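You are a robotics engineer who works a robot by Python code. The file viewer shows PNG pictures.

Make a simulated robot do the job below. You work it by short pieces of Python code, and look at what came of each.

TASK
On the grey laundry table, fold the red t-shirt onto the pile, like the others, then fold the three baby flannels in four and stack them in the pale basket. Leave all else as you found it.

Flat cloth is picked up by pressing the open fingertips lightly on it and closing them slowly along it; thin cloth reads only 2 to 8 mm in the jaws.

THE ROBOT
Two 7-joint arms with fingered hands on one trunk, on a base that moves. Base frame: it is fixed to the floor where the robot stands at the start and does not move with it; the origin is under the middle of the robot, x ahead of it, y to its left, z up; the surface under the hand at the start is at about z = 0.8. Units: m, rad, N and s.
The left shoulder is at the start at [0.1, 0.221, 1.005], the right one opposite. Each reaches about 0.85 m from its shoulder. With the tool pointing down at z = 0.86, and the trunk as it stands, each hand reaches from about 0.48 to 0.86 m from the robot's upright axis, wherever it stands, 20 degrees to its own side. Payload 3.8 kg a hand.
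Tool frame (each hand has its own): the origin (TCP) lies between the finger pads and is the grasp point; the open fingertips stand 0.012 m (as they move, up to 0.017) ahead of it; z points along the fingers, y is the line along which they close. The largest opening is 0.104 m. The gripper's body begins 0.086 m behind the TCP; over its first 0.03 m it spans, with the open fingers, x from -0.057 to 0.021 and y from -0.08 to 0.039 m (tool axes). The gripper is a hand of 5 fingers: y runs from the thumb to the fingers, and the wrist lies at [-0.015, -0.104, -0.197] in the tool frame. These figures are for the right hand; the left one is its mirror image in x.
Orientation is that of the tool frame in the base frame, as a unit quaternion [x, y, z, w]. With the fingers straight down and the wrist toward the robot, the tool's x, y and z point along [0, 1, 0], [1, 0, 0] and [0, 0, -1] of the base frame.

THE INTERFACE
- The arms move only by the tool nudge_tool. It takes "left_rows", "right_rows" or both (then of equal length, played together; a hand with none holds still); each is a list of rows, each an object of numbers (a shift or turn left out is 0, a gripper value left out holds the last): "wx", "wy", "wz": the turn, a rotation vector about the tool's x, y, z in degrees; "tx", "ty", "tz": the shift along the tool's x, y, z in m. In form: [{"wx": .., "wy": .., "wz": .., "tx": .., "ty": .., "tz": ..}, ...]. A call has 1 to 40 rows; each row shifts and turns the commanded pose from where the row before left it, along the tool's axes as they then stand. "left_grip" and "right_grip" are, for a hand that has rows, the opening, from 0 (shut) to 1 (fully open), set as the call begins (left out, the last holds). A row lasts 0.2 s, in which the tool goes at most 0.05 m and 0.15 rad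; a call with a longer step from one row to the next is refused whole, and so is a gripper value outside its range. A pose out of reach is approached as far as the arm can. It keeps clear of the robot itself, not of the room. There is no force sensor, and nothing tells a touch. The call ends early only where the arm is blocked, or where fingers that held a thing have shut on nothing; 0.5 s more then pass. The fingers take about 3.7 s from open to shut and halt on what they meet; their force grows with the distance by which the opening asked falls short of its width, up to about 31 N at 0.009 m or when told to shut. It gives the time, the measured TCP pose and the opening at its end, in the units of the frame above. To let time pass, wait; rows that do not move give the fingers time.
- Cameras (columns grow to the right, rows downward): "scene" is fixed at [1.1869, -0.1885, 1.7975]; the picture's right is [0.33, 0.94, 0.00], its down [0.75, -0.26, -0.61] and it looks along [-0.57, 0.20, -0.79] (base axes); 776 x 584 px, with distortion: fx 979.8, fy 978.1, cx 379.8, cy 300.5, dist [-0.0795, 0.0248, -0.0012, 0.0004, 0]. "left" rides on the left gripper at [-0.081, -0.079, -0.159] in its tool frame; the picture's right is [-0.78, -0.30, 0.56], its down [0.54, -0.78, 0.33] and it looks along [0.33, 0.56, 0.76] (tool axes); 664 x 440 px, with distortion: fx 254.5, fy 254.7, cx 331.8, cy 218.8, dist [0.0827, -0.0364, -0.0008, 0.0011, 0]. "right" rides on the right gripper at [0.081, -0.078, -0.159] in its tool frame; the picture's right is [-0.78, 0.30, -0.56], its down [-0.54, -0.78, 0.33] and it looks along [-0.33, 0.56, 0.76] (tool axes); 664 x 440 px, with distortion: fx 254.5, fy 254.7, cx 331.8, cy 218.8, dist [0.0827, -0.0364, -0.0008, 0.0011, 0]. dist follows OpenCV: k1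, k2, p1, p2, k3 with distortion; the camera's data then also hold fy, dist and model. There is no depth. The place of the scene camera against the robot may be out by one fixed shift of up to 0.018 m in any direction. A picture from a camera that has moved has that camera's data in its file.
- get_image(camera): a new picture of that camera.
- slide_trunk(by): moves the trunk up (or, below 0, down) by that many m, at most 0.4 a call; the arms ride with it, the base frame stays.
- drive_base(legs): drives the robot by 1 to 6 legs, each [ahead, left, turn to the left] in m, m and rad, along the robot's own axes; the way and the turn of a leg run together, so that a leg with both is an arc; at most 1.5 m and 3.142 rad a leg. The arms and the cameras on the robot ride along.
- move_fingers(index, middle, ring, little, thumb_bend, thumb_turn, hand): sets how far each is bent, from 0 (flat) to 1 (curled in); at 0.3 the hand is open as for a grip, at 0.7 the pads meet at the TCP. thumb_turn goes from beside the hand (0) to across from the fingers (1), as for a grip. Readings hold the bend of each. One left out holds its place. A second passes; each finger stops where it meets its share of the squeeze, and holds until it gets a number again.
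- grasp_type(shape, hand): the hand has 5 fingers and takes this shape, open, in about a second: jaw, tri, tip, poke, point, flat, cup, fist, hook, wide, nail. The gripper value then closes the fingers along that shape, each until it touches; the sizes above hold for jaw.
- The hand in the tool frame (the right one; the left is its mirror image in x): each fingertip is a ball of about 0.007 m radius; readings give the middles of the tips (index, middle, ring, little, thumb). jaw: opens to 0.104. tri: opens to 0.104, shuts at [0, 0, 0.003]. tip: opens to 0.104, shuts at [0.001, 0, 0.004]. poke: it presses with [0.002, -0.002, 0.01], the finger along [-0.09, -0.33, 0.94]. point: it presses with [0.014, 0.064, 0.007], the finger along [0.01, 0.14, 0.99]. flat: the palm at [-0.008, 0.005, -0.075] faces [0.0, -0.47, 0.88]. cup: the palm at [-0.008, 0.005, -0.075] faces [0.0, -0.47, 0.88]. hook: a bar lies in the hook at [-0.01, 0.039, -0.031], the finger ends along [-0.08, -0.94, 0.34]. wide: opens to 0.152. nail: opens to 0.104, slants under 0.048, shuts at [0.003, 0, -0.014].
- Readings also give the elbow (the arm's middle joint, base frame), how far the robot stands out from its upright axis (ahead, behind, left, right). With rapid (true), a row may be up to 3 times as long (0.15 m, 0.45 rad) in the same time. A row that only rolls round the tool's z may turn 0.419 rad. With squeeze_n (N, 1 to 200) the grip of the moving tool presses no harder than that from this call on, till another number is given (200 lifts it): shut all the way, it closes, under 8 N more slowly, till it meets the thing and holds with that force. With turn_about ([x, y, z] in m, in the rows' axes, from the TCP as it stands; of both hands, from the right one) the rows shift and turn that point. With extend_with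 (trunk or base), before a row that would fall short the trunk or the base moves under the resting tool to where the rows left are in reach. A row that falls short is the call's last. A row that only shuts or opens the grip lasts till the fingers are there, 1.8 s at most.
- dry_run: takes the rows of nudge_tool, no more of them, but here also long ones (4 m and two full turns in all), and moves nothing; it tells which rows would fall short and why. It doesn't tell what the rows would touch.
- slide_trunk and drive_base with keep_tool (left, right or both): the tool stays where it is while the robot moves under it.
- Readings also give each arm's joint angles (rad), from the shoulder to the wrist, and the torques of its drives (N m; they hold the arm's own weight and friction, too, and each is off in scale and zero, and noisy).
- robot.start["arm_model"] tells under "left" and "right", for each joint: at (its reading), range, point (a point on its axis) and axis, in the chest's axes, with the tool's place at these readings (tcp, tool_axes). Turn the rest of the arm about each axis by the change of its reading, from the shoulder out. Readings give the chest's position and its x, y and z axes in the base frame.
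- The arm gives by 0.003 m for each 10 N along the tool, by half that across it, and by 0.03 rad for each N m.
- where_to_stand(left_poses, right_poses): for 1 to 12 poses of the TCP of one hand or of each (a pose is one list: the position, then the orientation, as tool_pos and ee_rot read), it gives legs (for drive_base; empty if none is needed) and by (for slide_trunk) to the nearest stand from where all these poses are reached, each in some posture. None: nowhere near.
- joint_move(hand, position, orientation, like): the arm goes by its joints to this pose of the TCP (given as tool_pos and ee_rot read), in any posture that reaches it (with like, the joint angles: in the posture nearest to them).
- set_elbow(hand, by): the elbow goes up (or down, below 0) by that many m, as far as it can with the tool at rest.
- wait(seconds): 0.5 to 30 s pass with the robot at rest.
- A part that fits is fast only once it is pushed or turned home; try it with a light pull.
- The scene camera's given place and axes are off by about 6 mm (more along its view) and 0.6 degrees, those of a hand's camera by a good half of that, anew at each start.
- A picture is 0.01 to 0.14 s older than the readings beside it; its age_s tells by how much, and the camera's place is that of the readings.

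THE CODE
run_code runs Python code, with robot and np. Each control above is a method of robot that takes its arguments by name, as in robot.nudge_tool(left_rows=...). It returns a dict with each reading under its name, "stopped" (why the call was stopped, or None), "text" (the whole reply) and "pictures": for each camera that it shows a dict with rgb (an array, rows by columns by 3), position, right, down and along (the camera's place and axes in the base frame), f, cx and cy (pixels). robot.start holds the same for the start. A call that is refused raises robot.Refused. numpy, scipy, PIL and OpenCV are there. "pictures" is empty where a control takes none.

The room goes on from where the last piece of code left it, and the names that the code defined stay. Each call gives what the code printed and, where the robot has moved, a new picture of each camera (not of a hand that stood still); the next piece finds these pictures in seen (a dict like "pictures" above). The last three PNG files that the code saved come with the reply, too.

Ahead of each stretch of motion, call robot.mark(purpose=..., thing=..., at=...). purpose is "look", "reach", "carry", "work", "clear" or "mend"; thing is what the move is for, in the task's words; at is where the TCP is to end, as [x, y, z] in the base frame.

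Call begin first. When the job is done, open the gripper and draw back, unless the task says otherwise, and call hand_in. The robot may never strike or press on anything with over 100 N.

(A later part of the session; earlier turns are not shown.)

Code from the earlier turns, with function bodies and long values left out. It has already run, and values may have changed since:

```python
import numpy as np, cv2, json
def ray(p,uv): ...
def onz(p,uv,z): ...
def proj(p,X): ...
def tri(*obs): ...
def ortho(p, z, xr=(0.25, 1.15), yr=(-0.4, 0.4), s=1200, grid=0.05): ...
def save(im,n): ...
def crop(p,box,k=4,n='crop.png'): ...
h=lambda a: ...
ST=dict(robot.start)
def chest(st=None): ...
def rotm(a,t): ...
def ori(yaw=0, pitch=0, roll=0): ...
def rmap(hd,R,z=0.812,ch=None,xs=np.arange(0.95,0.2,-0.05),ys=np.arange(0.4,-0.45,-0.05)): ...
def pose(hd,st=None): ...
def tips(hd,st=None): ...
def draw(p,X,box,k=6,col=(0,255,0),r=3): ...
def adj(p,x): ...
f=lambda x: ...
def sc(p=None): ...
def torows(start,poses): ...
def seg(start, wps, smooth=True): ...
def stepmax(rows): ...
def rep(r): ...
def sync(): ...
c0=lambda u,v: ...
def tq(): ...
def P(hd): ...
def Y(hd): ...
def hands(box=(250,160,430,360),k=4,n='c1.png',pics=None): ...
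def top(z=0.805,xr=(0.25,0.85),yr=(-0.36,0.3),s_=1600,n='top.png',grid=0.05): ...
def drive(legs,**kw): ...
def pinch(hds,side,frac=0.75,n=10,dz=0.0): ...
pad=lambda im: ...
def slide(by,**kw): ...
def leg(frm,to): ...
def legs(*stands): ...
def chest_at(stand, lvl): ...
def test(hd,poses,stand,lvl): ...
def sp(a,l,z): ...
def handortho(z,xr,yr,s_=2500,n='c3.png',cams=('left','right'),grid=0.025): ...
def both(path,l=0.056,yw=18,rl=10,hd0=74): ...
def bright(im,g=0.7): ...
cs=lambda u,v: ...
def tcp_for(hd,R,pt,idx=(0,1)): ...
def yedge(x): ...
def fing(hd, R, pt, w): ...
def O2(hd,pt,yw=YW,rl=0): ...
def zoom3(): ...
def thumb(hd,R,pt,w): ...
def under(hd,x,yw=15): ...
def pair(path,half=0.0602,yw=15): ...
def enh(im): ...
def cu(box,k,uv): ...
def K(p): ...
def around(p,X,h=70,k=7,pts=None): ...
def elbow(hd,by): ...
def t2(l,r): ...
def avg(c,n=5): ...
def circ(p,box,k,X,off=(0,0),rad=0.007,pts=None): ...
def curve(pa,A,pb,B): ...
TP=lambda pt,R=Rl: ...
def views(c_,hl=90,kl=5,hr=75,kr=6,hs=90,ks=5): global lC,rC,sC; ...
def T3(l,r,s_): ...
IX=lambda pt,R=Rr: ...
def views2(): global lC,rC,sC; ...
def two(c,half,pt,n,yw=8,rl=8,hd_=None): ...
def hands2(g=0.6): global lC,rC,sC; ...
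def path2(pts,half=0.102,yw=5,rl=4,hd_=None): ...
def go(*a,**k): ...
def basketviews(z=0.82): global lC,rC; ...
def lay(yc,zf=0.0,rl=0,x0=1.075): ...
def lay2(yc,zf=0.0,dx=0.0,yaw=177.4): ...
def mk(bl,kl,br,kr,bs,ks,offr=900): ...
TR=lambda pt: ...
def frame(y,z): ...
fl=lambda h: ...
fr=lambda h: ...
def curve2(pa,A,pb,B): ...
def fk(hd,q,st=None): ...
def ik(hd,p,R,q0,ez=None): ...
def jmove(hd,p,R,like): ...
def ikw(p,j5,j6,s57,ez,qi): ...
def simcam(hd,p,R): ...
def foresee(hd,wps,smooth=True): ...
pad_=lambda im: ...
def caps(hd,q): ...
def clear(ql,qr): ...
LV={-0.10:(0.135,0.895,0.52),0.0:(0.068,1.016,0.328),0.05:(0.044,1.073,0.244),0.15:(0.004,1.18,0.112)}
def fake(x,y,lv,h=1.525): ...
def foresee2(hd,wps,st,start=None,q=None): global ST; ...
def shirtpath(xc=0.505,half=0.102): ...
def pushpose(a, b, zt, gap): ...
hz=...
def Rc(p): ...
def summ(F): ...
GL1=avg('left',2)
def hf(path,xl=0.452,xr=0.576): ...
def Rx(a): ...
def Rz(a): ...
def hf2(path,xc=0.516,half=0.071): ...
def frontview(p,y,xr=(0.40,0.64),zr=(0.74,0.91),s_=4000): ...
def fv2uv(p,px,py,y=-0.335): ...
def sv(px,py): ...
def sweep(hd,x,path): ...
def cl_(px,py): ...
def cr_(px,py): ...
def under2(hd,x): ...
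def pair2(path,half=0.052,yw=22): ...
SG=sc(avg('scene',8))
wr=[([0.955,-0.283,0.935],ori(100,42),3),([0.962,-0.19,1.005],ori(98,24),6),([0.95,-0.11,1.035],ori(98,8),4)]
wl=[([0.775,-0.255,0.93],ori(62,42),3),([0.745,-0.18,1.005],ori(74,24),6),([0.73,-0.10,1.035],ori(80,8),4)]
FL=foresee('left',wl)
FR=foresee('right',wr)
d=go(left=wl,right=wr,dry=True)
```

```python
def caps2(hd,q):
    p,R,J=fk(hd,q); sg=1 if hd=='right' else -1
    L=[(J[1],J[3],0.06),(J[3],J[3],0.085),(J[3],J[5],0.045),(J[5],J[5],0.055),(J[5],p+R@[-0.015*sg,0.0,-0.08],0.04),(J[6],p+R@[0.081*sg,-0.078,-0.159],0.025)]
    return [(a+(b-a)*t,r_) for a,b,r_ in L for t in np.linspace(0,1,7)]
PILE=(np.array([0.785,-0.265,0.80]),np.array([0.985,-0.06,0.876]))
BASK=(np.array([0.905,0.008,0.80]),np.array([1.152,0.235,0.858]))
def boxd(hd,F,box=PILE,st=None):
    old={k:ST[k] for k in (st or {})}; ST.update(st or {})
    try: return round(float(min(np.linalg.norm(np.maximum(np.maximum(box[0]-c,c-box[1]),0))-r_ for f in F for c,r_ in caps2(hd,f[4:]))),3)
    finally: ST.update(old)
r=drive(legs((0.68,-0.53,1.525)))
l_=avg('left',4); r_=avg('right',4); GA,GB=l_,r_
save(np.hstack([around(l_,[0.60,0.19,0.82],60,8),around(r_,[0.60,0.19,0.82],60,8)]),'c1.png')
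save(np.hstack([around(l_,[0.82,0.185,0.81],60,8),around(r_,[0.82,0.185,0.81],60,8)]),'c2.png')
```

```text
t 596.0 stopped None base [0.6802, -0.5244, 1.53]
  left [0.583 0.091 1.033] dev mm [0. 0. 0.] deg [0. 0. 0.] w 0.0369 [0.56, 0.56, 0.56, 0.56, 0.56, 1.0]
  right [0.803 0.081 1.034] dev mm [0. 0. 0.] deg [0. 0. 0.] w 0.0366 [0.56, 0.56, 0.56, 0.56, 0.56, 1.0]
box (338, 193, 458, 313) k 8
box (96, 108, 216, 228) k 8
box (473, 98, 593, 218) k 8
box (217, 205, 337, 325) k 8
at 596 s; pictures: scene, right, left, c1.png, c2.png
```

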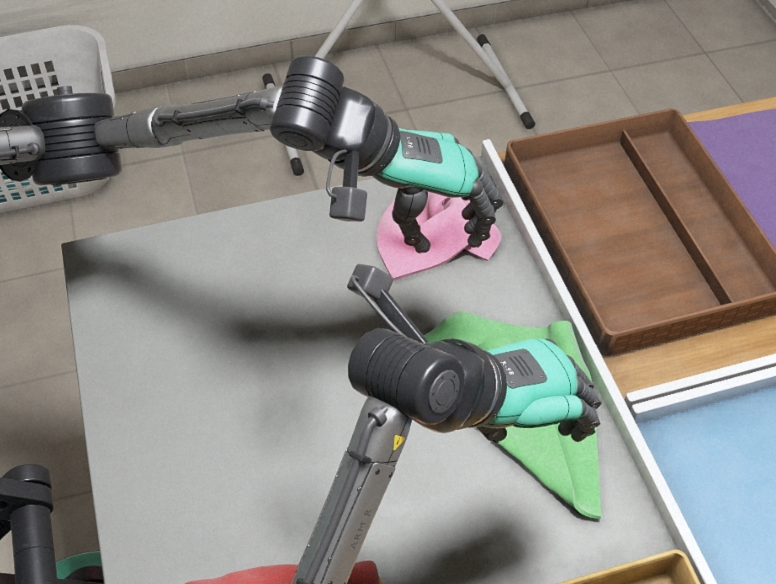

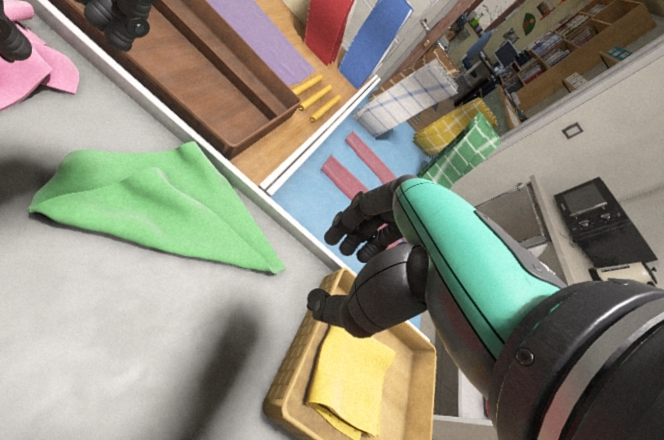

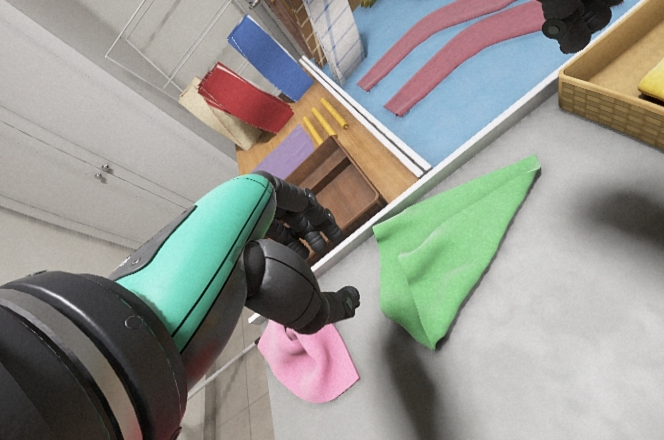

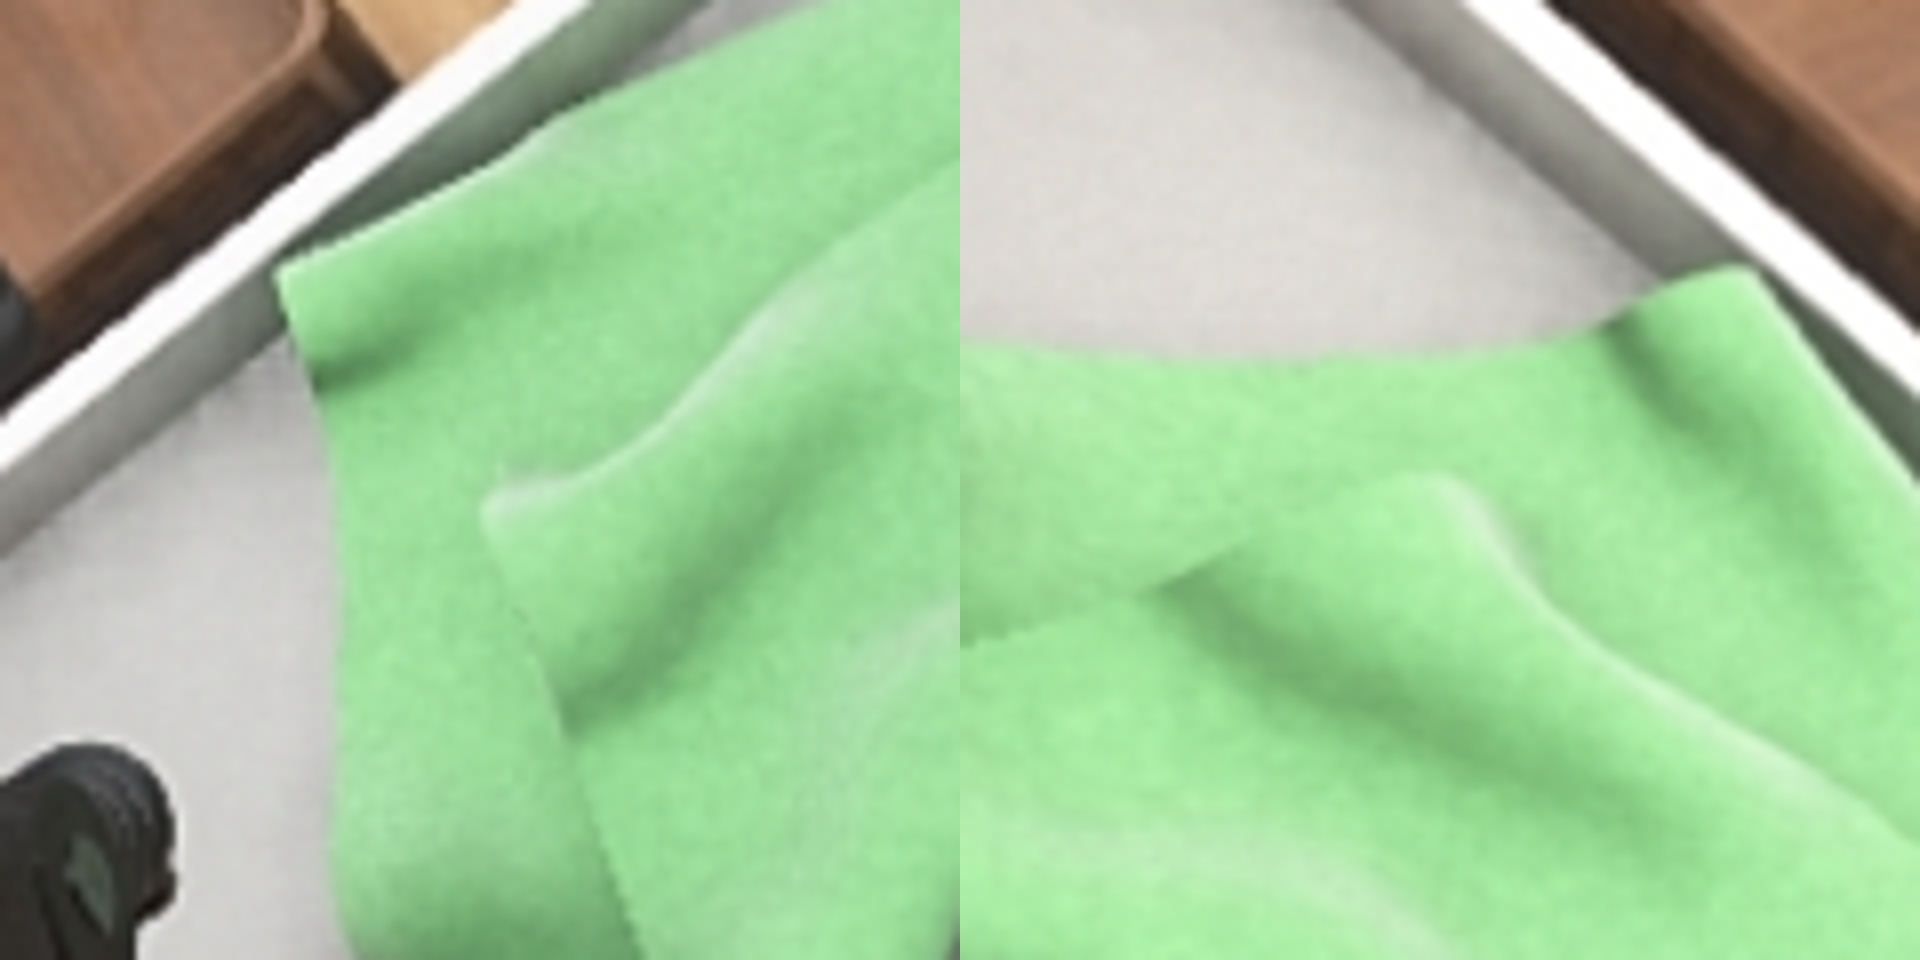

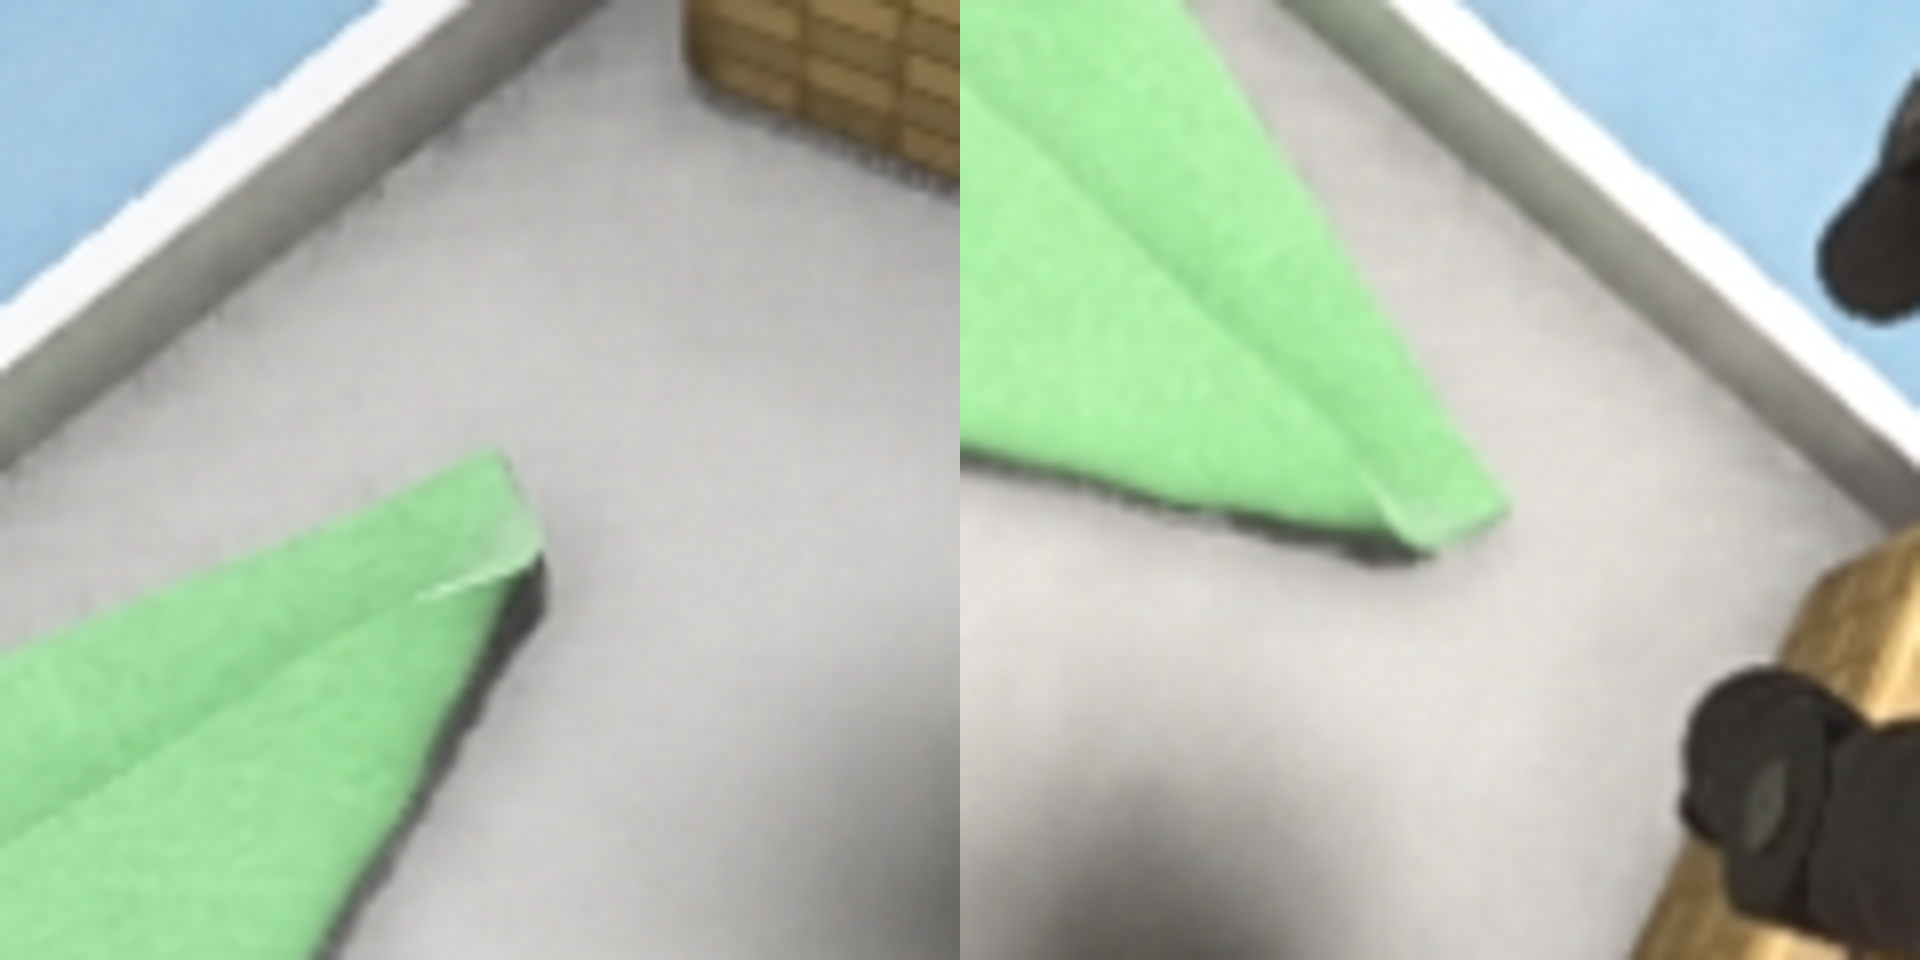

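```python
def sg_(px,py): return (395+px/5-0.4,295+py/5-0.4)
print('G',tri((GA,(399.3,256.3)),(GB,(154.8,167.5)),(SG,sg_(550,215))))
print('G foot near',tri((GA,(408.3,284)),(GB,(119.5,182)),(SG,sg_(405,262))))
print('F',tri((GA,(372.6,226.5)),(GB,(193,141)),(SG,sg_(865,130))))
print('E',tri((GA,(535,154.3)),(GB,(285.3,268.6)),(SG,sg_(1028,1112))))
print('Ecurl',tri((GA,(540.3,166.2)),(GB,(274.5,273.8)),(SG,sg_(915,1065))))
print('G ridge mid',tri((GA,(338+650/8,193+440/8)),(GB,(96+(1560-960)/8,108+615/8)),(SG,sg_(625,365))))
for z in (0.812,): print(onz(SG,[sg_(640,270),sg_(630,320),sg_(745,525),sg_(830,760),sg_(890,970)],z))
save(np.hstack([ortho(p,0.82,(0.52,0.86),(0.05,0.29),2600,0.025) for p in (GA,GB,SG)]),'c3.png')
```

```text
G (array([0.603, 0.174, 0.841]), [0.0024, 0.0034, 0.0027])
G foot near (array([0.584, 0.148, 0.806]), [0.0021, 0.0022, 0.003])
F (array([0.594, 0.263, 0.823]), [0.002, 0.0026, 0.0021])
E (array([0.834, 0.195, 0.797]), [0.0026, 0.0026, 0.0022])
Ecurl (array([0.82 , 0.172, 0.807]), [0.0029, 0.0034, 0.0012])
G ridge mid (array([0.628, 0.185, 0.809]), [0.0016, 0.0046, 0.0031])
[[0.609 0.196 0.812]
 [0.622 0.188 0.812]
 [0.683 0.19  0.812]
 [0.746 0.183 0.812]
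 [0.799 0.173 0.812]]
at 596 s; pictures: c3.png
```

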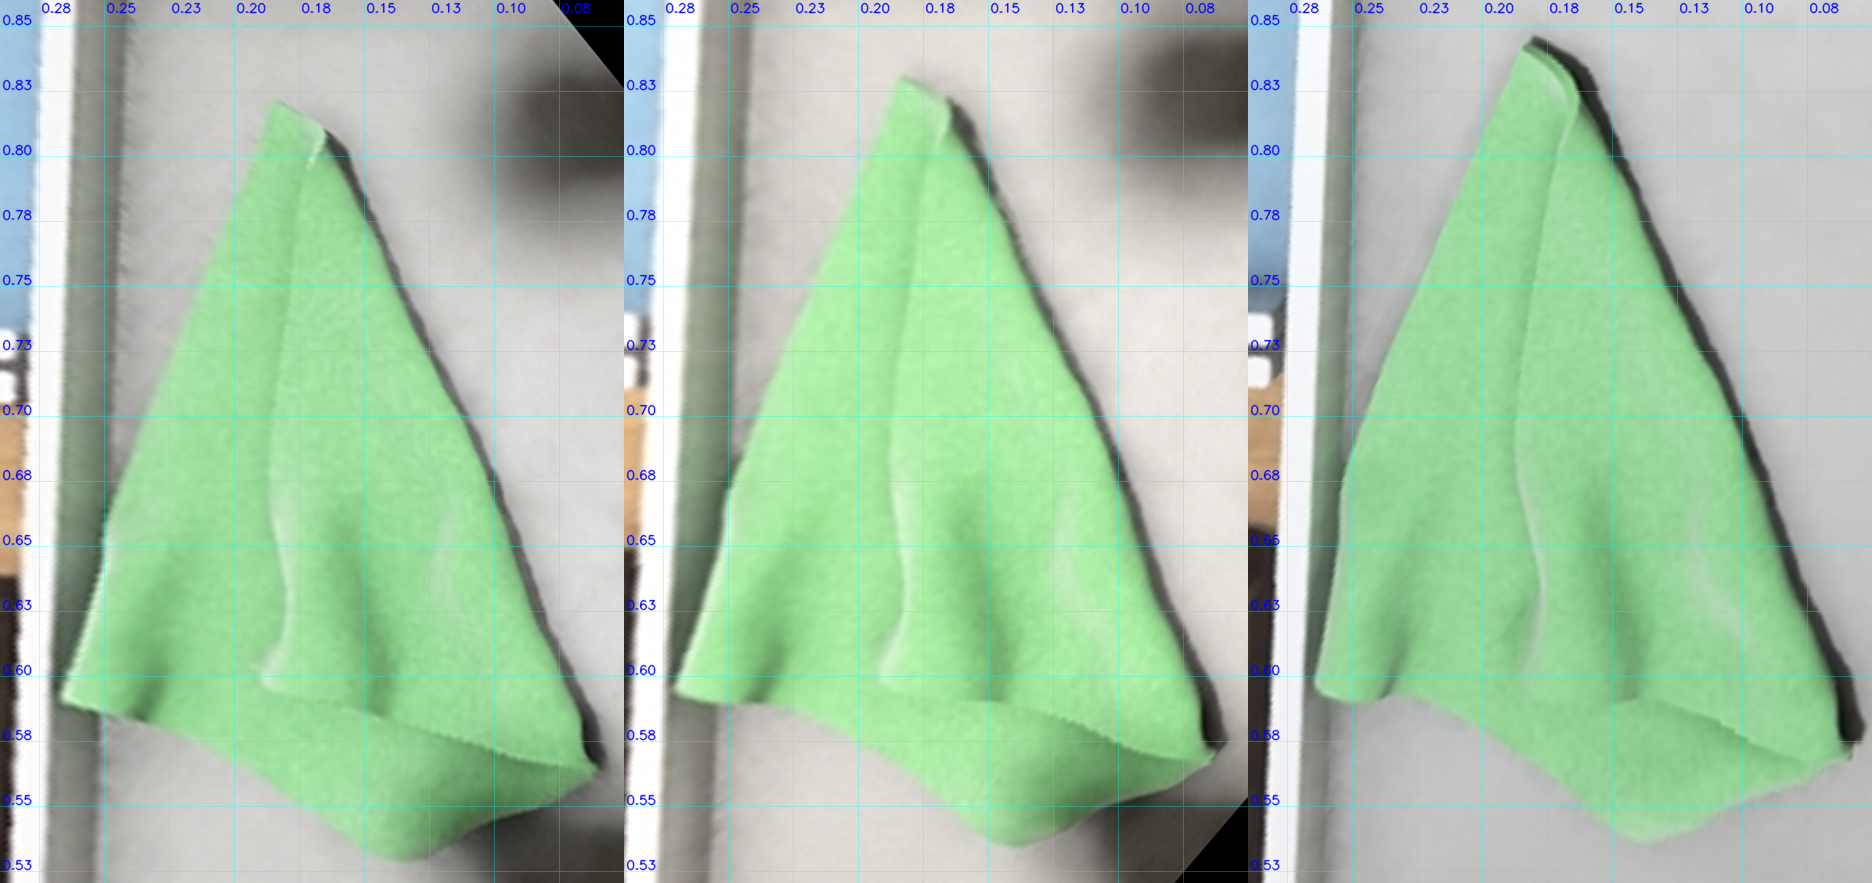

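```python
GOL,GOR=ori(82,4,0),ori(132,12,0)
wl=[([0.605,0.155,0.93],ori(81,6),5),([0.612,0.174,0.872],GOL,4)]
wr=[([0.815,0.16,0.93],ori(120,10),5),([0.821,0.181,0.852],GOR,4)]
dl=[([0.612,0.174,0.827],None,3)]; dr=[([0.821,0.181,0.817],None,3)]
FL=foresee('left',wl+dl); FR=foresee('right',wr+dr); print(summ(FL),FL[-1]); print(summ(FR),FR[-1]); print('pile',boxd('right',FR),'basket',boxd('right',FR,BASK),min(clear(a[4:],b[4:]) for a,b in zip(FL,FR)))
d=go(left=wl+dl,right=wr+dr,dry=True)
if 'every row is in reach' in d['text'] and boxd('right',FR)>0.03 and boxd('right',FR,BASK)>0.01:
    r=go(left=wl,right=wr,lg=0.040/0.104,rg=0.031/0.104)
    handortho(0.807,(0.76,0.88),(0.12,0.25),6000,n='c3.png',cams=('left','right'))
    handortho(0.832,(0.55,0.67),(0.11,0.24),6000,n='c4.png',cams=('left','right'))
    hz('c1.png',bl=(280,180,440,340),br=(224,180,384,340),k=6,g=1.0)
```

```text
ez 1.038 err 0.000 q4max 1.61 q6 -1.39..-0.92 q1 1.01..1.04 [ 0.435 -0.235  1.038  0.     1.006  0.191 -0.822  0.921  0.41  -0.916  0.484]
ez 1.052 err 0.000 q4max 1.59 q6 -1.34..-0.79 q1 1.01..1.15 [ 0.927 -0.232  1.079  0.     1.149  0.101 -0.533  0.36   1.259 -0.794 -1.065]
pile 0.092 basket 0.031 0.04725642694131973
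{'left_rows': array([0.029, 0.01 ]), 'right_rows': array([0.03 , 0.077])}
every row is in reach
left fingertips at the last pose, as now bent (base frame): [[0.622, 0.197, 0.826], [0.605, 0.199, 0.826], [0.588, 0.202, 0.83], [0.574, 0.206, 0.842], [0.609, 0.147, 0.823]]
right fingertips at the last pose, as now bent (base frame): [[0.8, 0.195, 0.82], [0.813, 0.206, 0.82], [0.825, 0.217, 0.824], [0.837, 0.227, 0.836], [0.838, 0.162, 0.81]]
t 599.0 stopped None base [0.6803, -0.5247, 1.528]
  left [0.612 0.173 0.873] dev mm [ 0.3 -0.9  1.3] deg [-0.1 -0.2 -0.2] w 0.0404 [0.55, 0.55, 0.55, 0.55, 0.55, 1.0]
  right [0.822 0.18  0.853] dev mm [ 1.  -0.8  1.1] deg [ 0.1 -0.   0.2] w 0.0321 [0.58, 0.58, 0.58, 0.58, 0.57, 1.0]
at 599 s; pictures: scene, right, left, c3.png, c4.png, c1.png
```

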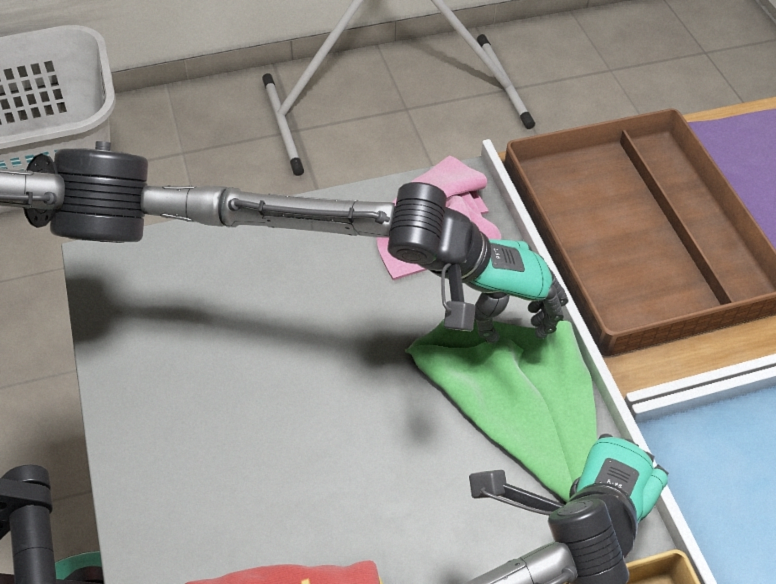

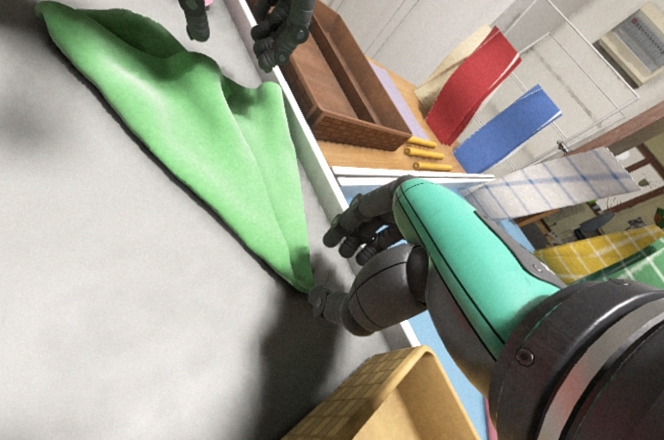

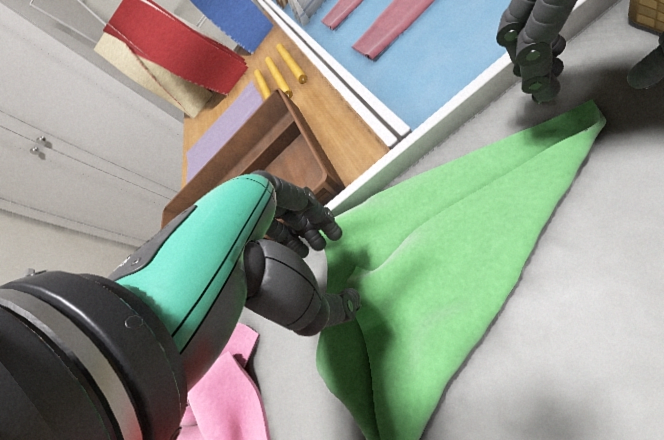

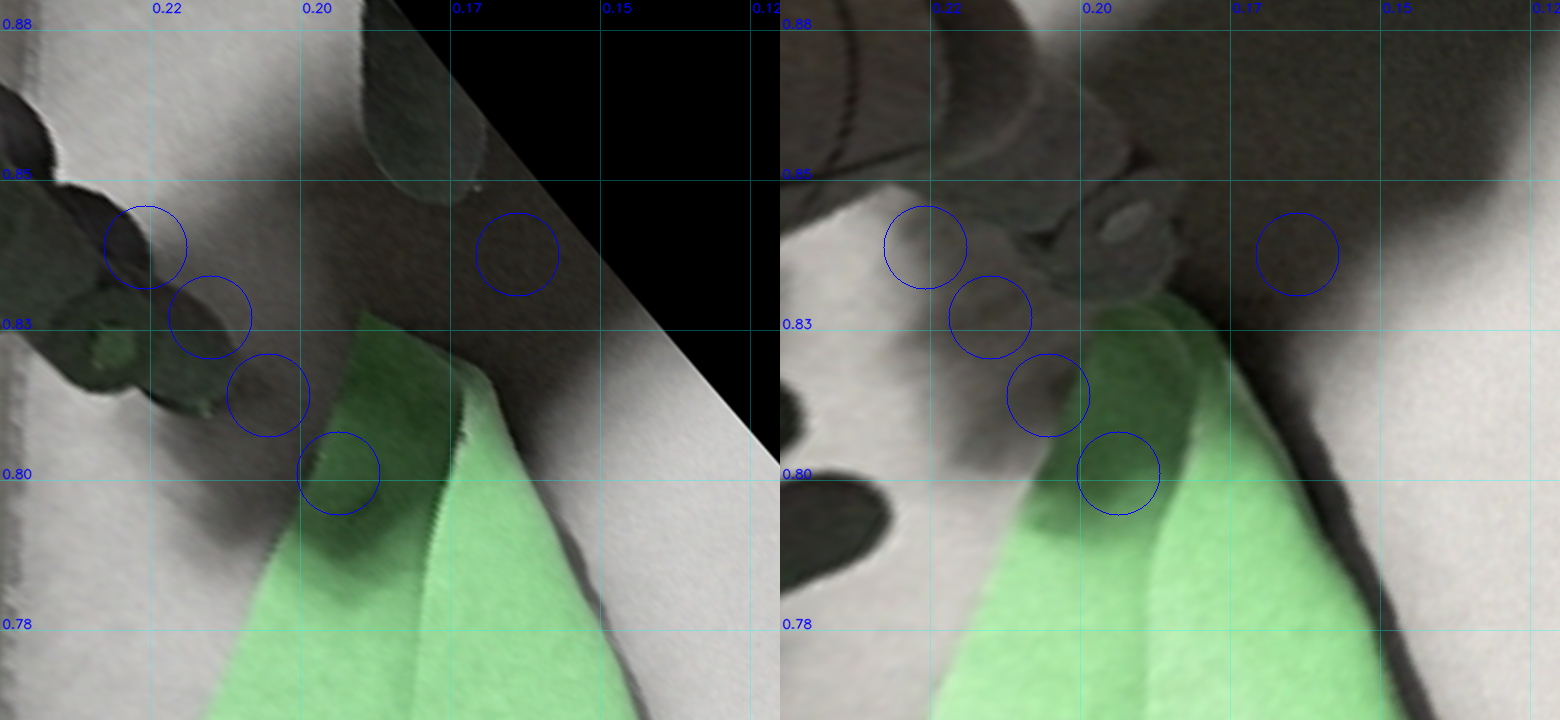

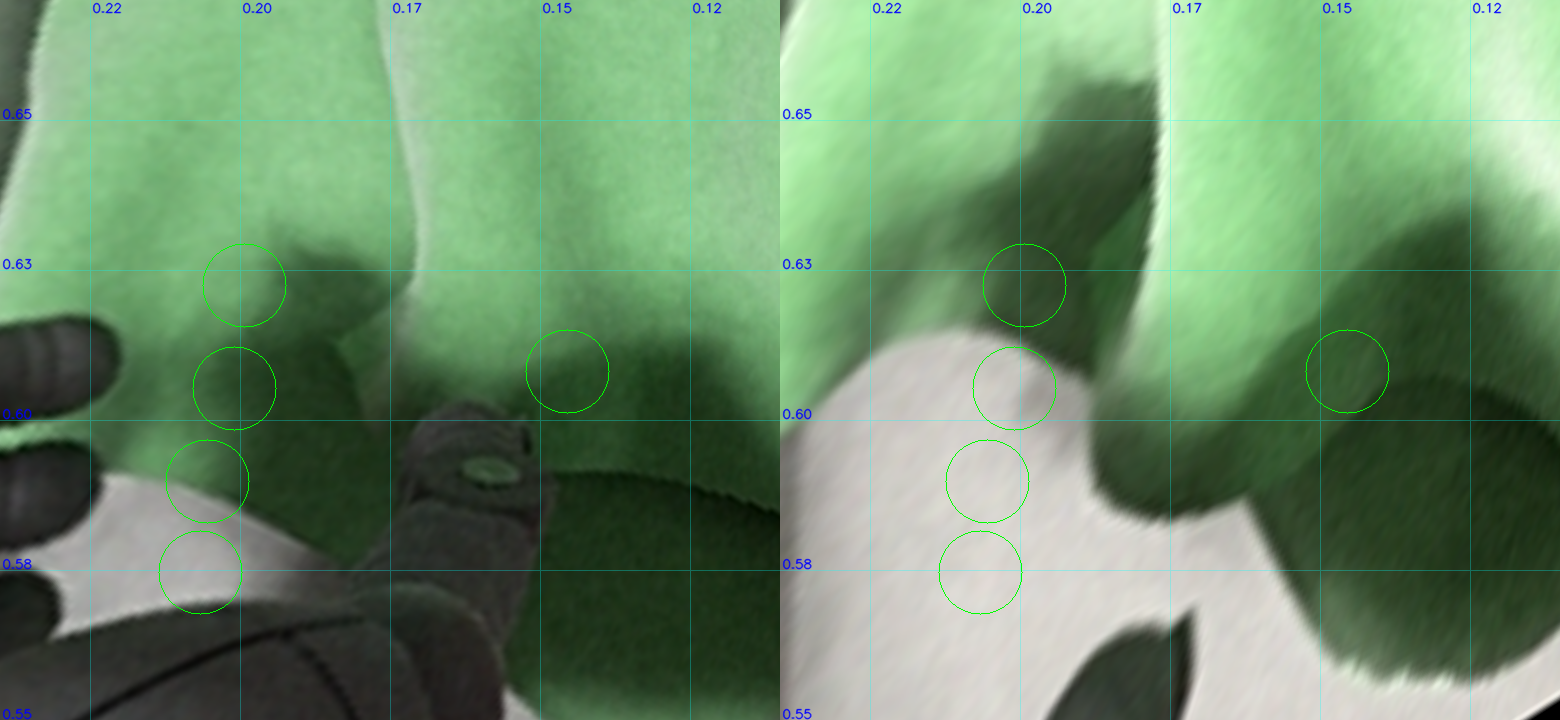

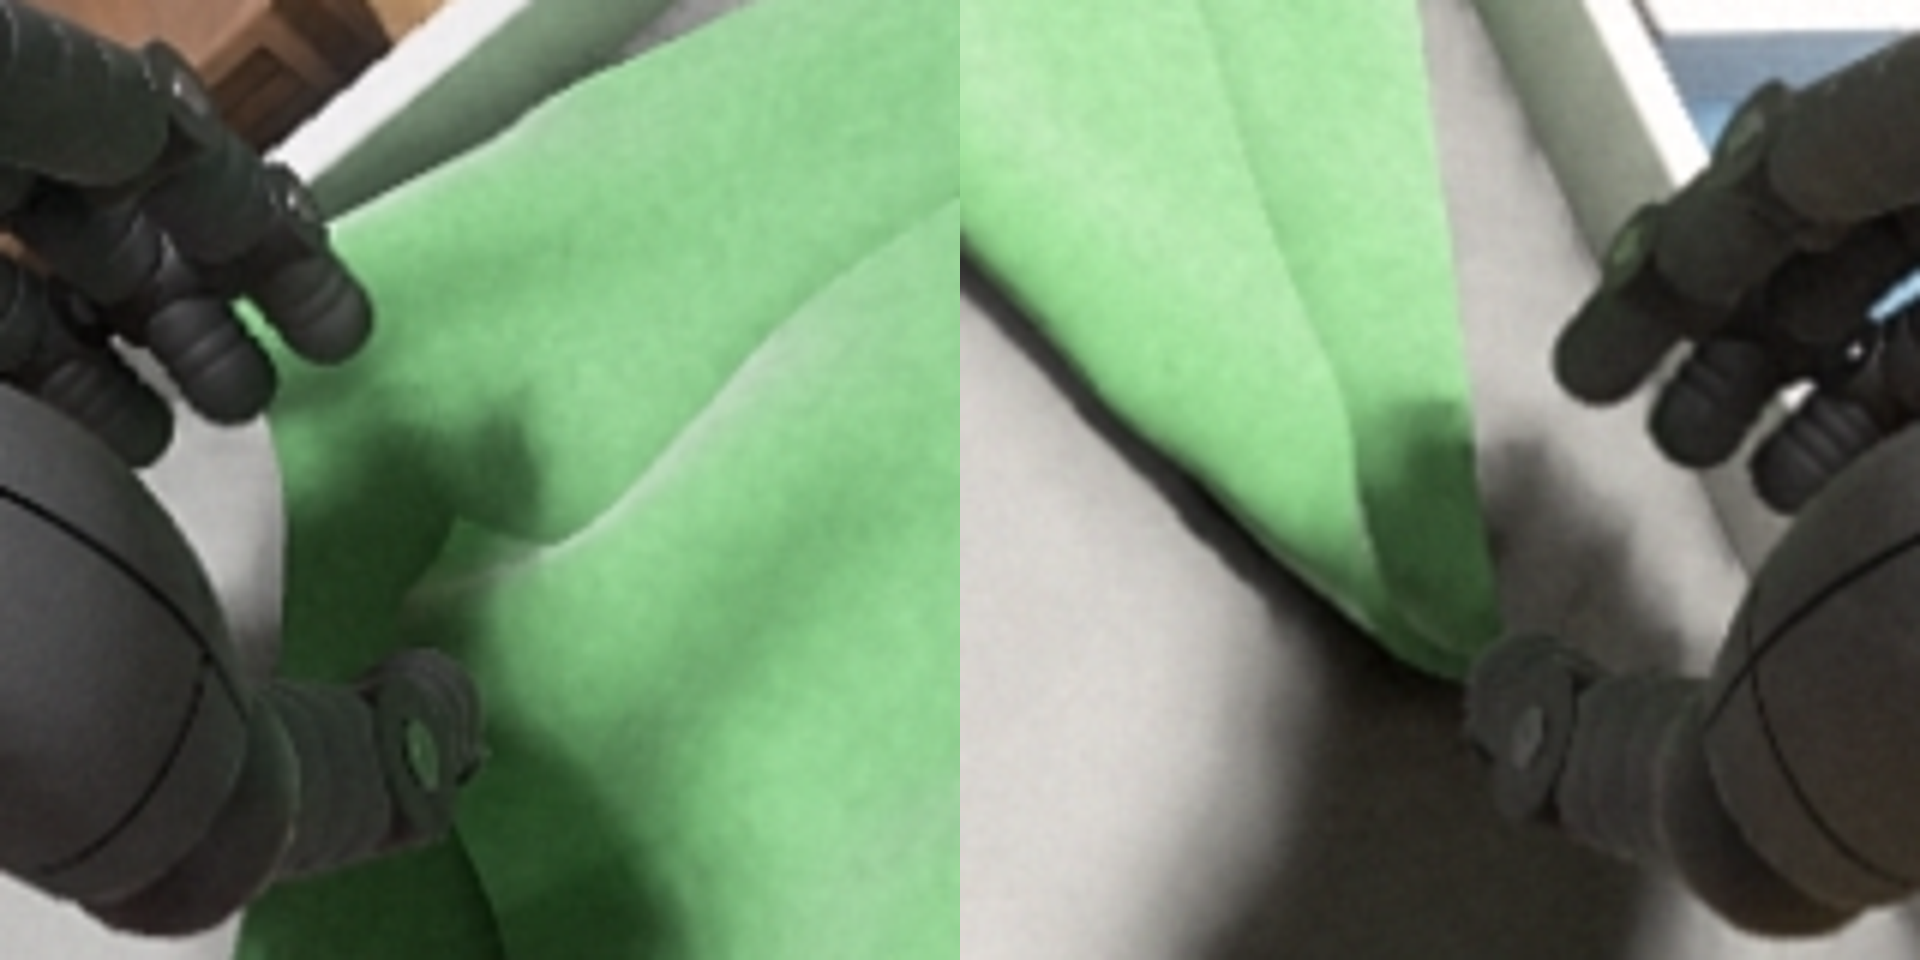

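```python
dl=[([0.631,0.167,0.845],ori(78,4,0),3),([0.631,0.167,0.8235],None,3)]; dr=[([0.820,0.180,0.832],None,3),([0.820,0.180,0.8185],None,3)]
d=go(left=dl,right=dr,dry=True)
if 'every row is in reach' in d['text']:
    r=go(left=dl,right=dr); tq()
    hz('c1.png',bl=(280,180,440,340),br=(224,180,384,340),k=6,g=0.7)
    save(np.hstack([bright(around(l_,[0.82,0.185,0.81],45,8),0.7),bright(around(r_,[0.63,0.175,0.825],45,8),0.7)]),'c2.png')
```

```text
{'left_rows': array([0.014, 0.023]), 'right_rows': array([0.007, 0.   ])}
every row is in reach
left fingertips at the last pose, as now bent (base frame): [[0.643, 0.191, 0.822], [0.626, 0.195, 0.822], [0.609, 0.199, 0.826], [0.596, 0.202, 0.838], [0.625, 0.139, 0.819]]
right fingertips at the last pose, as now bent (base frame): [[0.801, 0.193, 0.821], [0.813, 0.204, 0.821], [0.826, 0.214, 0.825], [0.837, 0.225, 0.837], [0.836, 0.162, 0.812]]
t 600.6 stopped None base [0.6803, -0.5247, 1.528]
  left [0.631 0.166 0.824] dev mm [ 0.3 -1.2  0.6] deg [-0.2 -0.1  0.2] w 0.0404 [0.55, 0.55, 0.55, 0.55, 0.55, 1.0]
  right [0.821 0.179 0.82 ] dev mm [ 0.9 -0.6  1.7] deg [ 0.  -0.2  0.1] w 0.0323 [0.58, 0.58, 0.58, 0.58, 0.57, 1.0]
    left [18.19, -0.85, 3.47, 6.18, -0.29, 0.81, 0.05] tipz [0.815 0.815 0.819 0.831 0.813]
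    right [18.74, -0.31, 1.3, 5.27, 0.38, 0.24, -0.01] tipz [0.813 0.813 0.818 0.83  0.806]
box (491, 22, 581, 112) k 8
box (184, 22, 274, 112) k 8
at 601 s; pictures: scene, right, left, c1.png, c2.png
```

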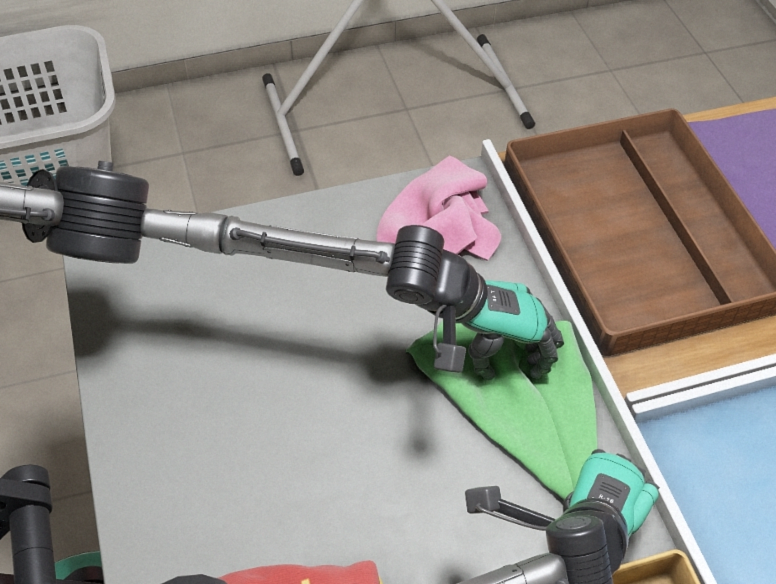

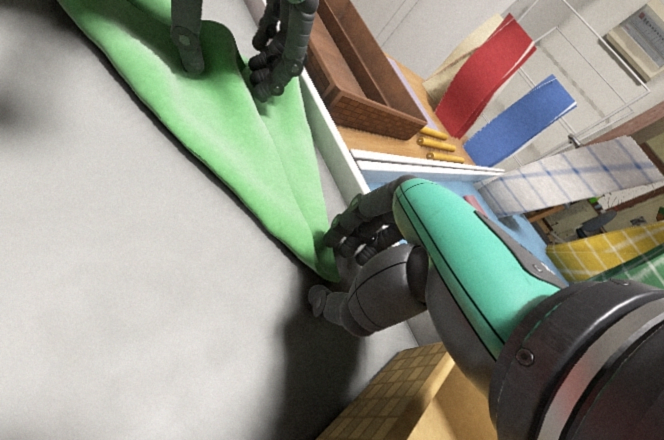

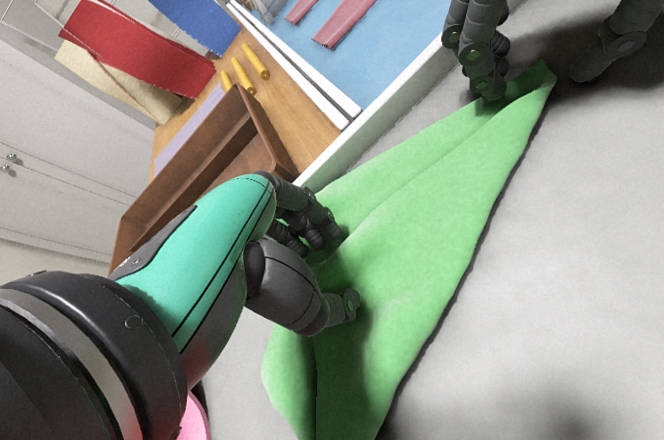

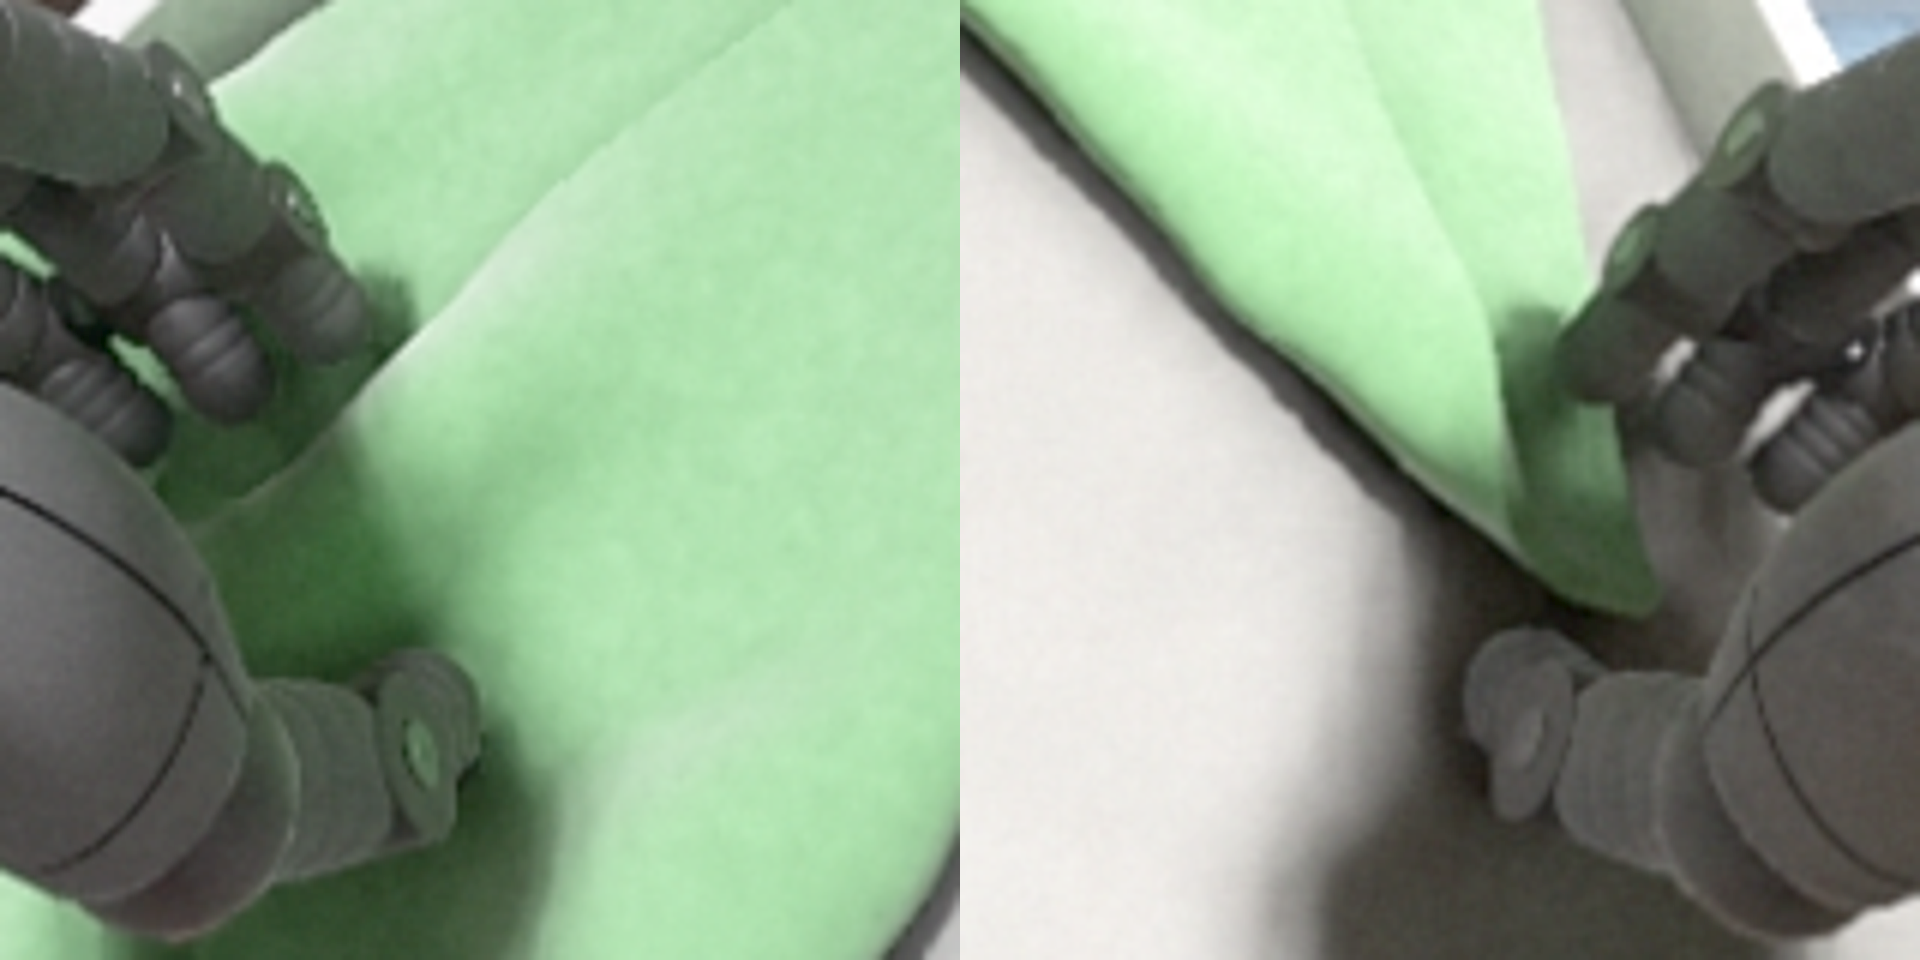

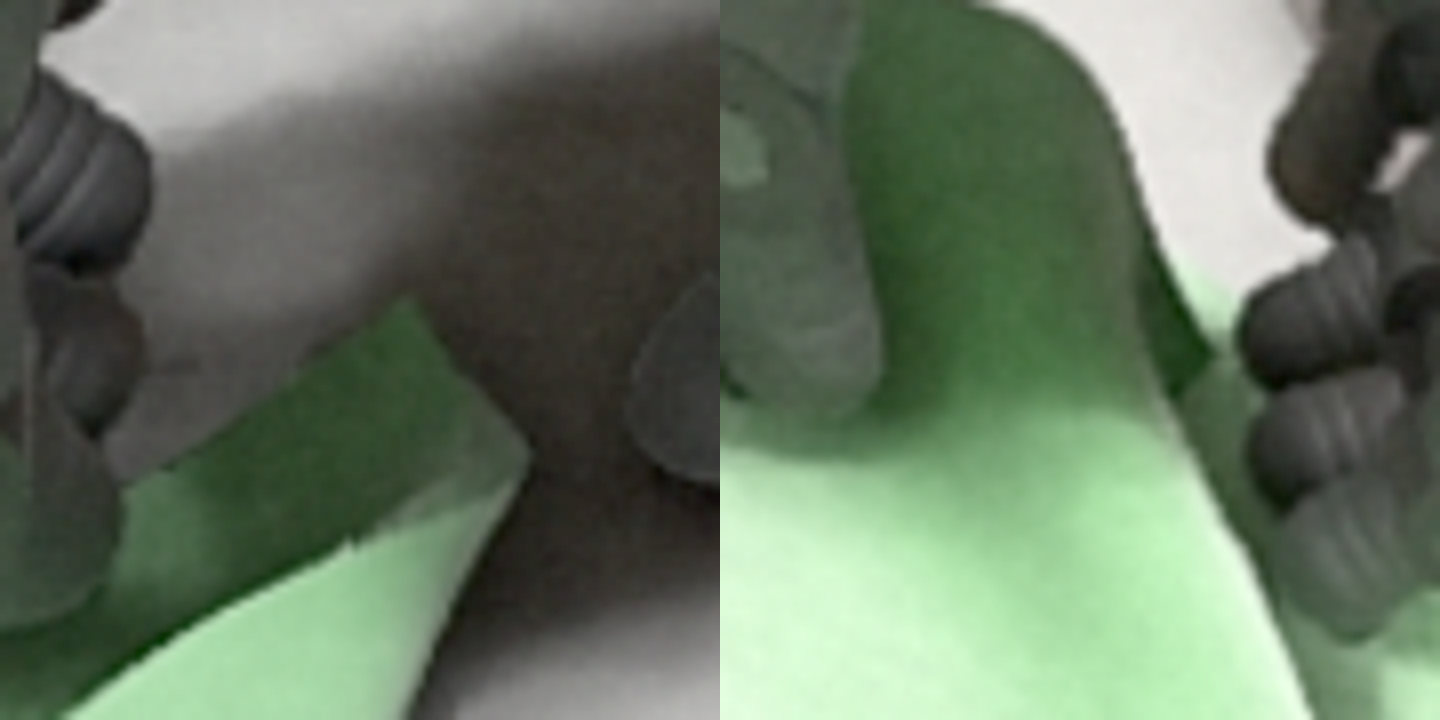

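```python
pl=P('left')+0.002*Y('left'); pl[2]=0.8225
pr=P('right')+0.008*Y('right'); pr[2]=0.8165
r=go(left=[(pl,None,7),(pl,None,3)],right=[(pr,None,6),(pr,None,4)],lg=0,rg=0,smooth=False); tq()
hz('c1.png',bl=(280,180,440,340),br=(224,180,384,340),k=6,g=0.7)
robot.mark(purpose='work',thing='green flannel, lift and spread',at=[0.79,0.05,1.065])
r=go(left=[(pl+[-0.002,-0.003,0.02],None,2),([0.624,0.152,0.885],ori(80,8,-2),3)],right=[(pr+[0,-0.003,0.02],None,2),([0.812,0.160,0.885],ori(118,12,2),3)])
hz('c2.png',bl=(270,60,640,430),br=(24,60,394,430),k=2,g=0.9)
```

```text
t 603.1 stopped None base [0.6803, -0.5247, 1.528]
  left [0.632 0.168 0.824] dev mm [ 0.2 -1.3  1.2] deg [-0.2 -0.1  0.2] w 0.0 [0.69, 0.7, 0.72, 0.72, 0.7, 1.0]
  right [0.815 0.183 0.818] dev mm [ 0.  -2.4  1.6] deg [ 0.1 -0.   0.1] w 0.0 [0.7, 0.71, 0.72, 0.72, 0.71, 1.0]
    left [16.88, -0.25, 3.4, 5.99, -0.22, 0.6, -0.04] tipz [0.812 0.812 0.818 0.829 0.812]
    right [18.54, 0.49, 0.89, 4.95, 0.36, 0.24, -0.11] tipz [0.808 0.807 0.812 0.824 0.807]
t 604.7 stopped None base [0.6803, -0.5247, 1.528]
  left [0.624 0.152 0.885] dev mm [0.1 0.  0.3] deg [ 0.2 -0.1  0.1] w 0.0 [0.69, 0.7, 0.72, 0.72, 0.7, 1.0]
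  right [0.812 0.159 0.885] dev mm [ 0.5 -1.1  0.4] deg [ 0.2 -0.2  0.1] w 0.0 [0.7, 0.71, 0.72, 0.72, 0.72, 1.0]
at 605 s; pictures: scene, right, left, c1.png, c2.png
```

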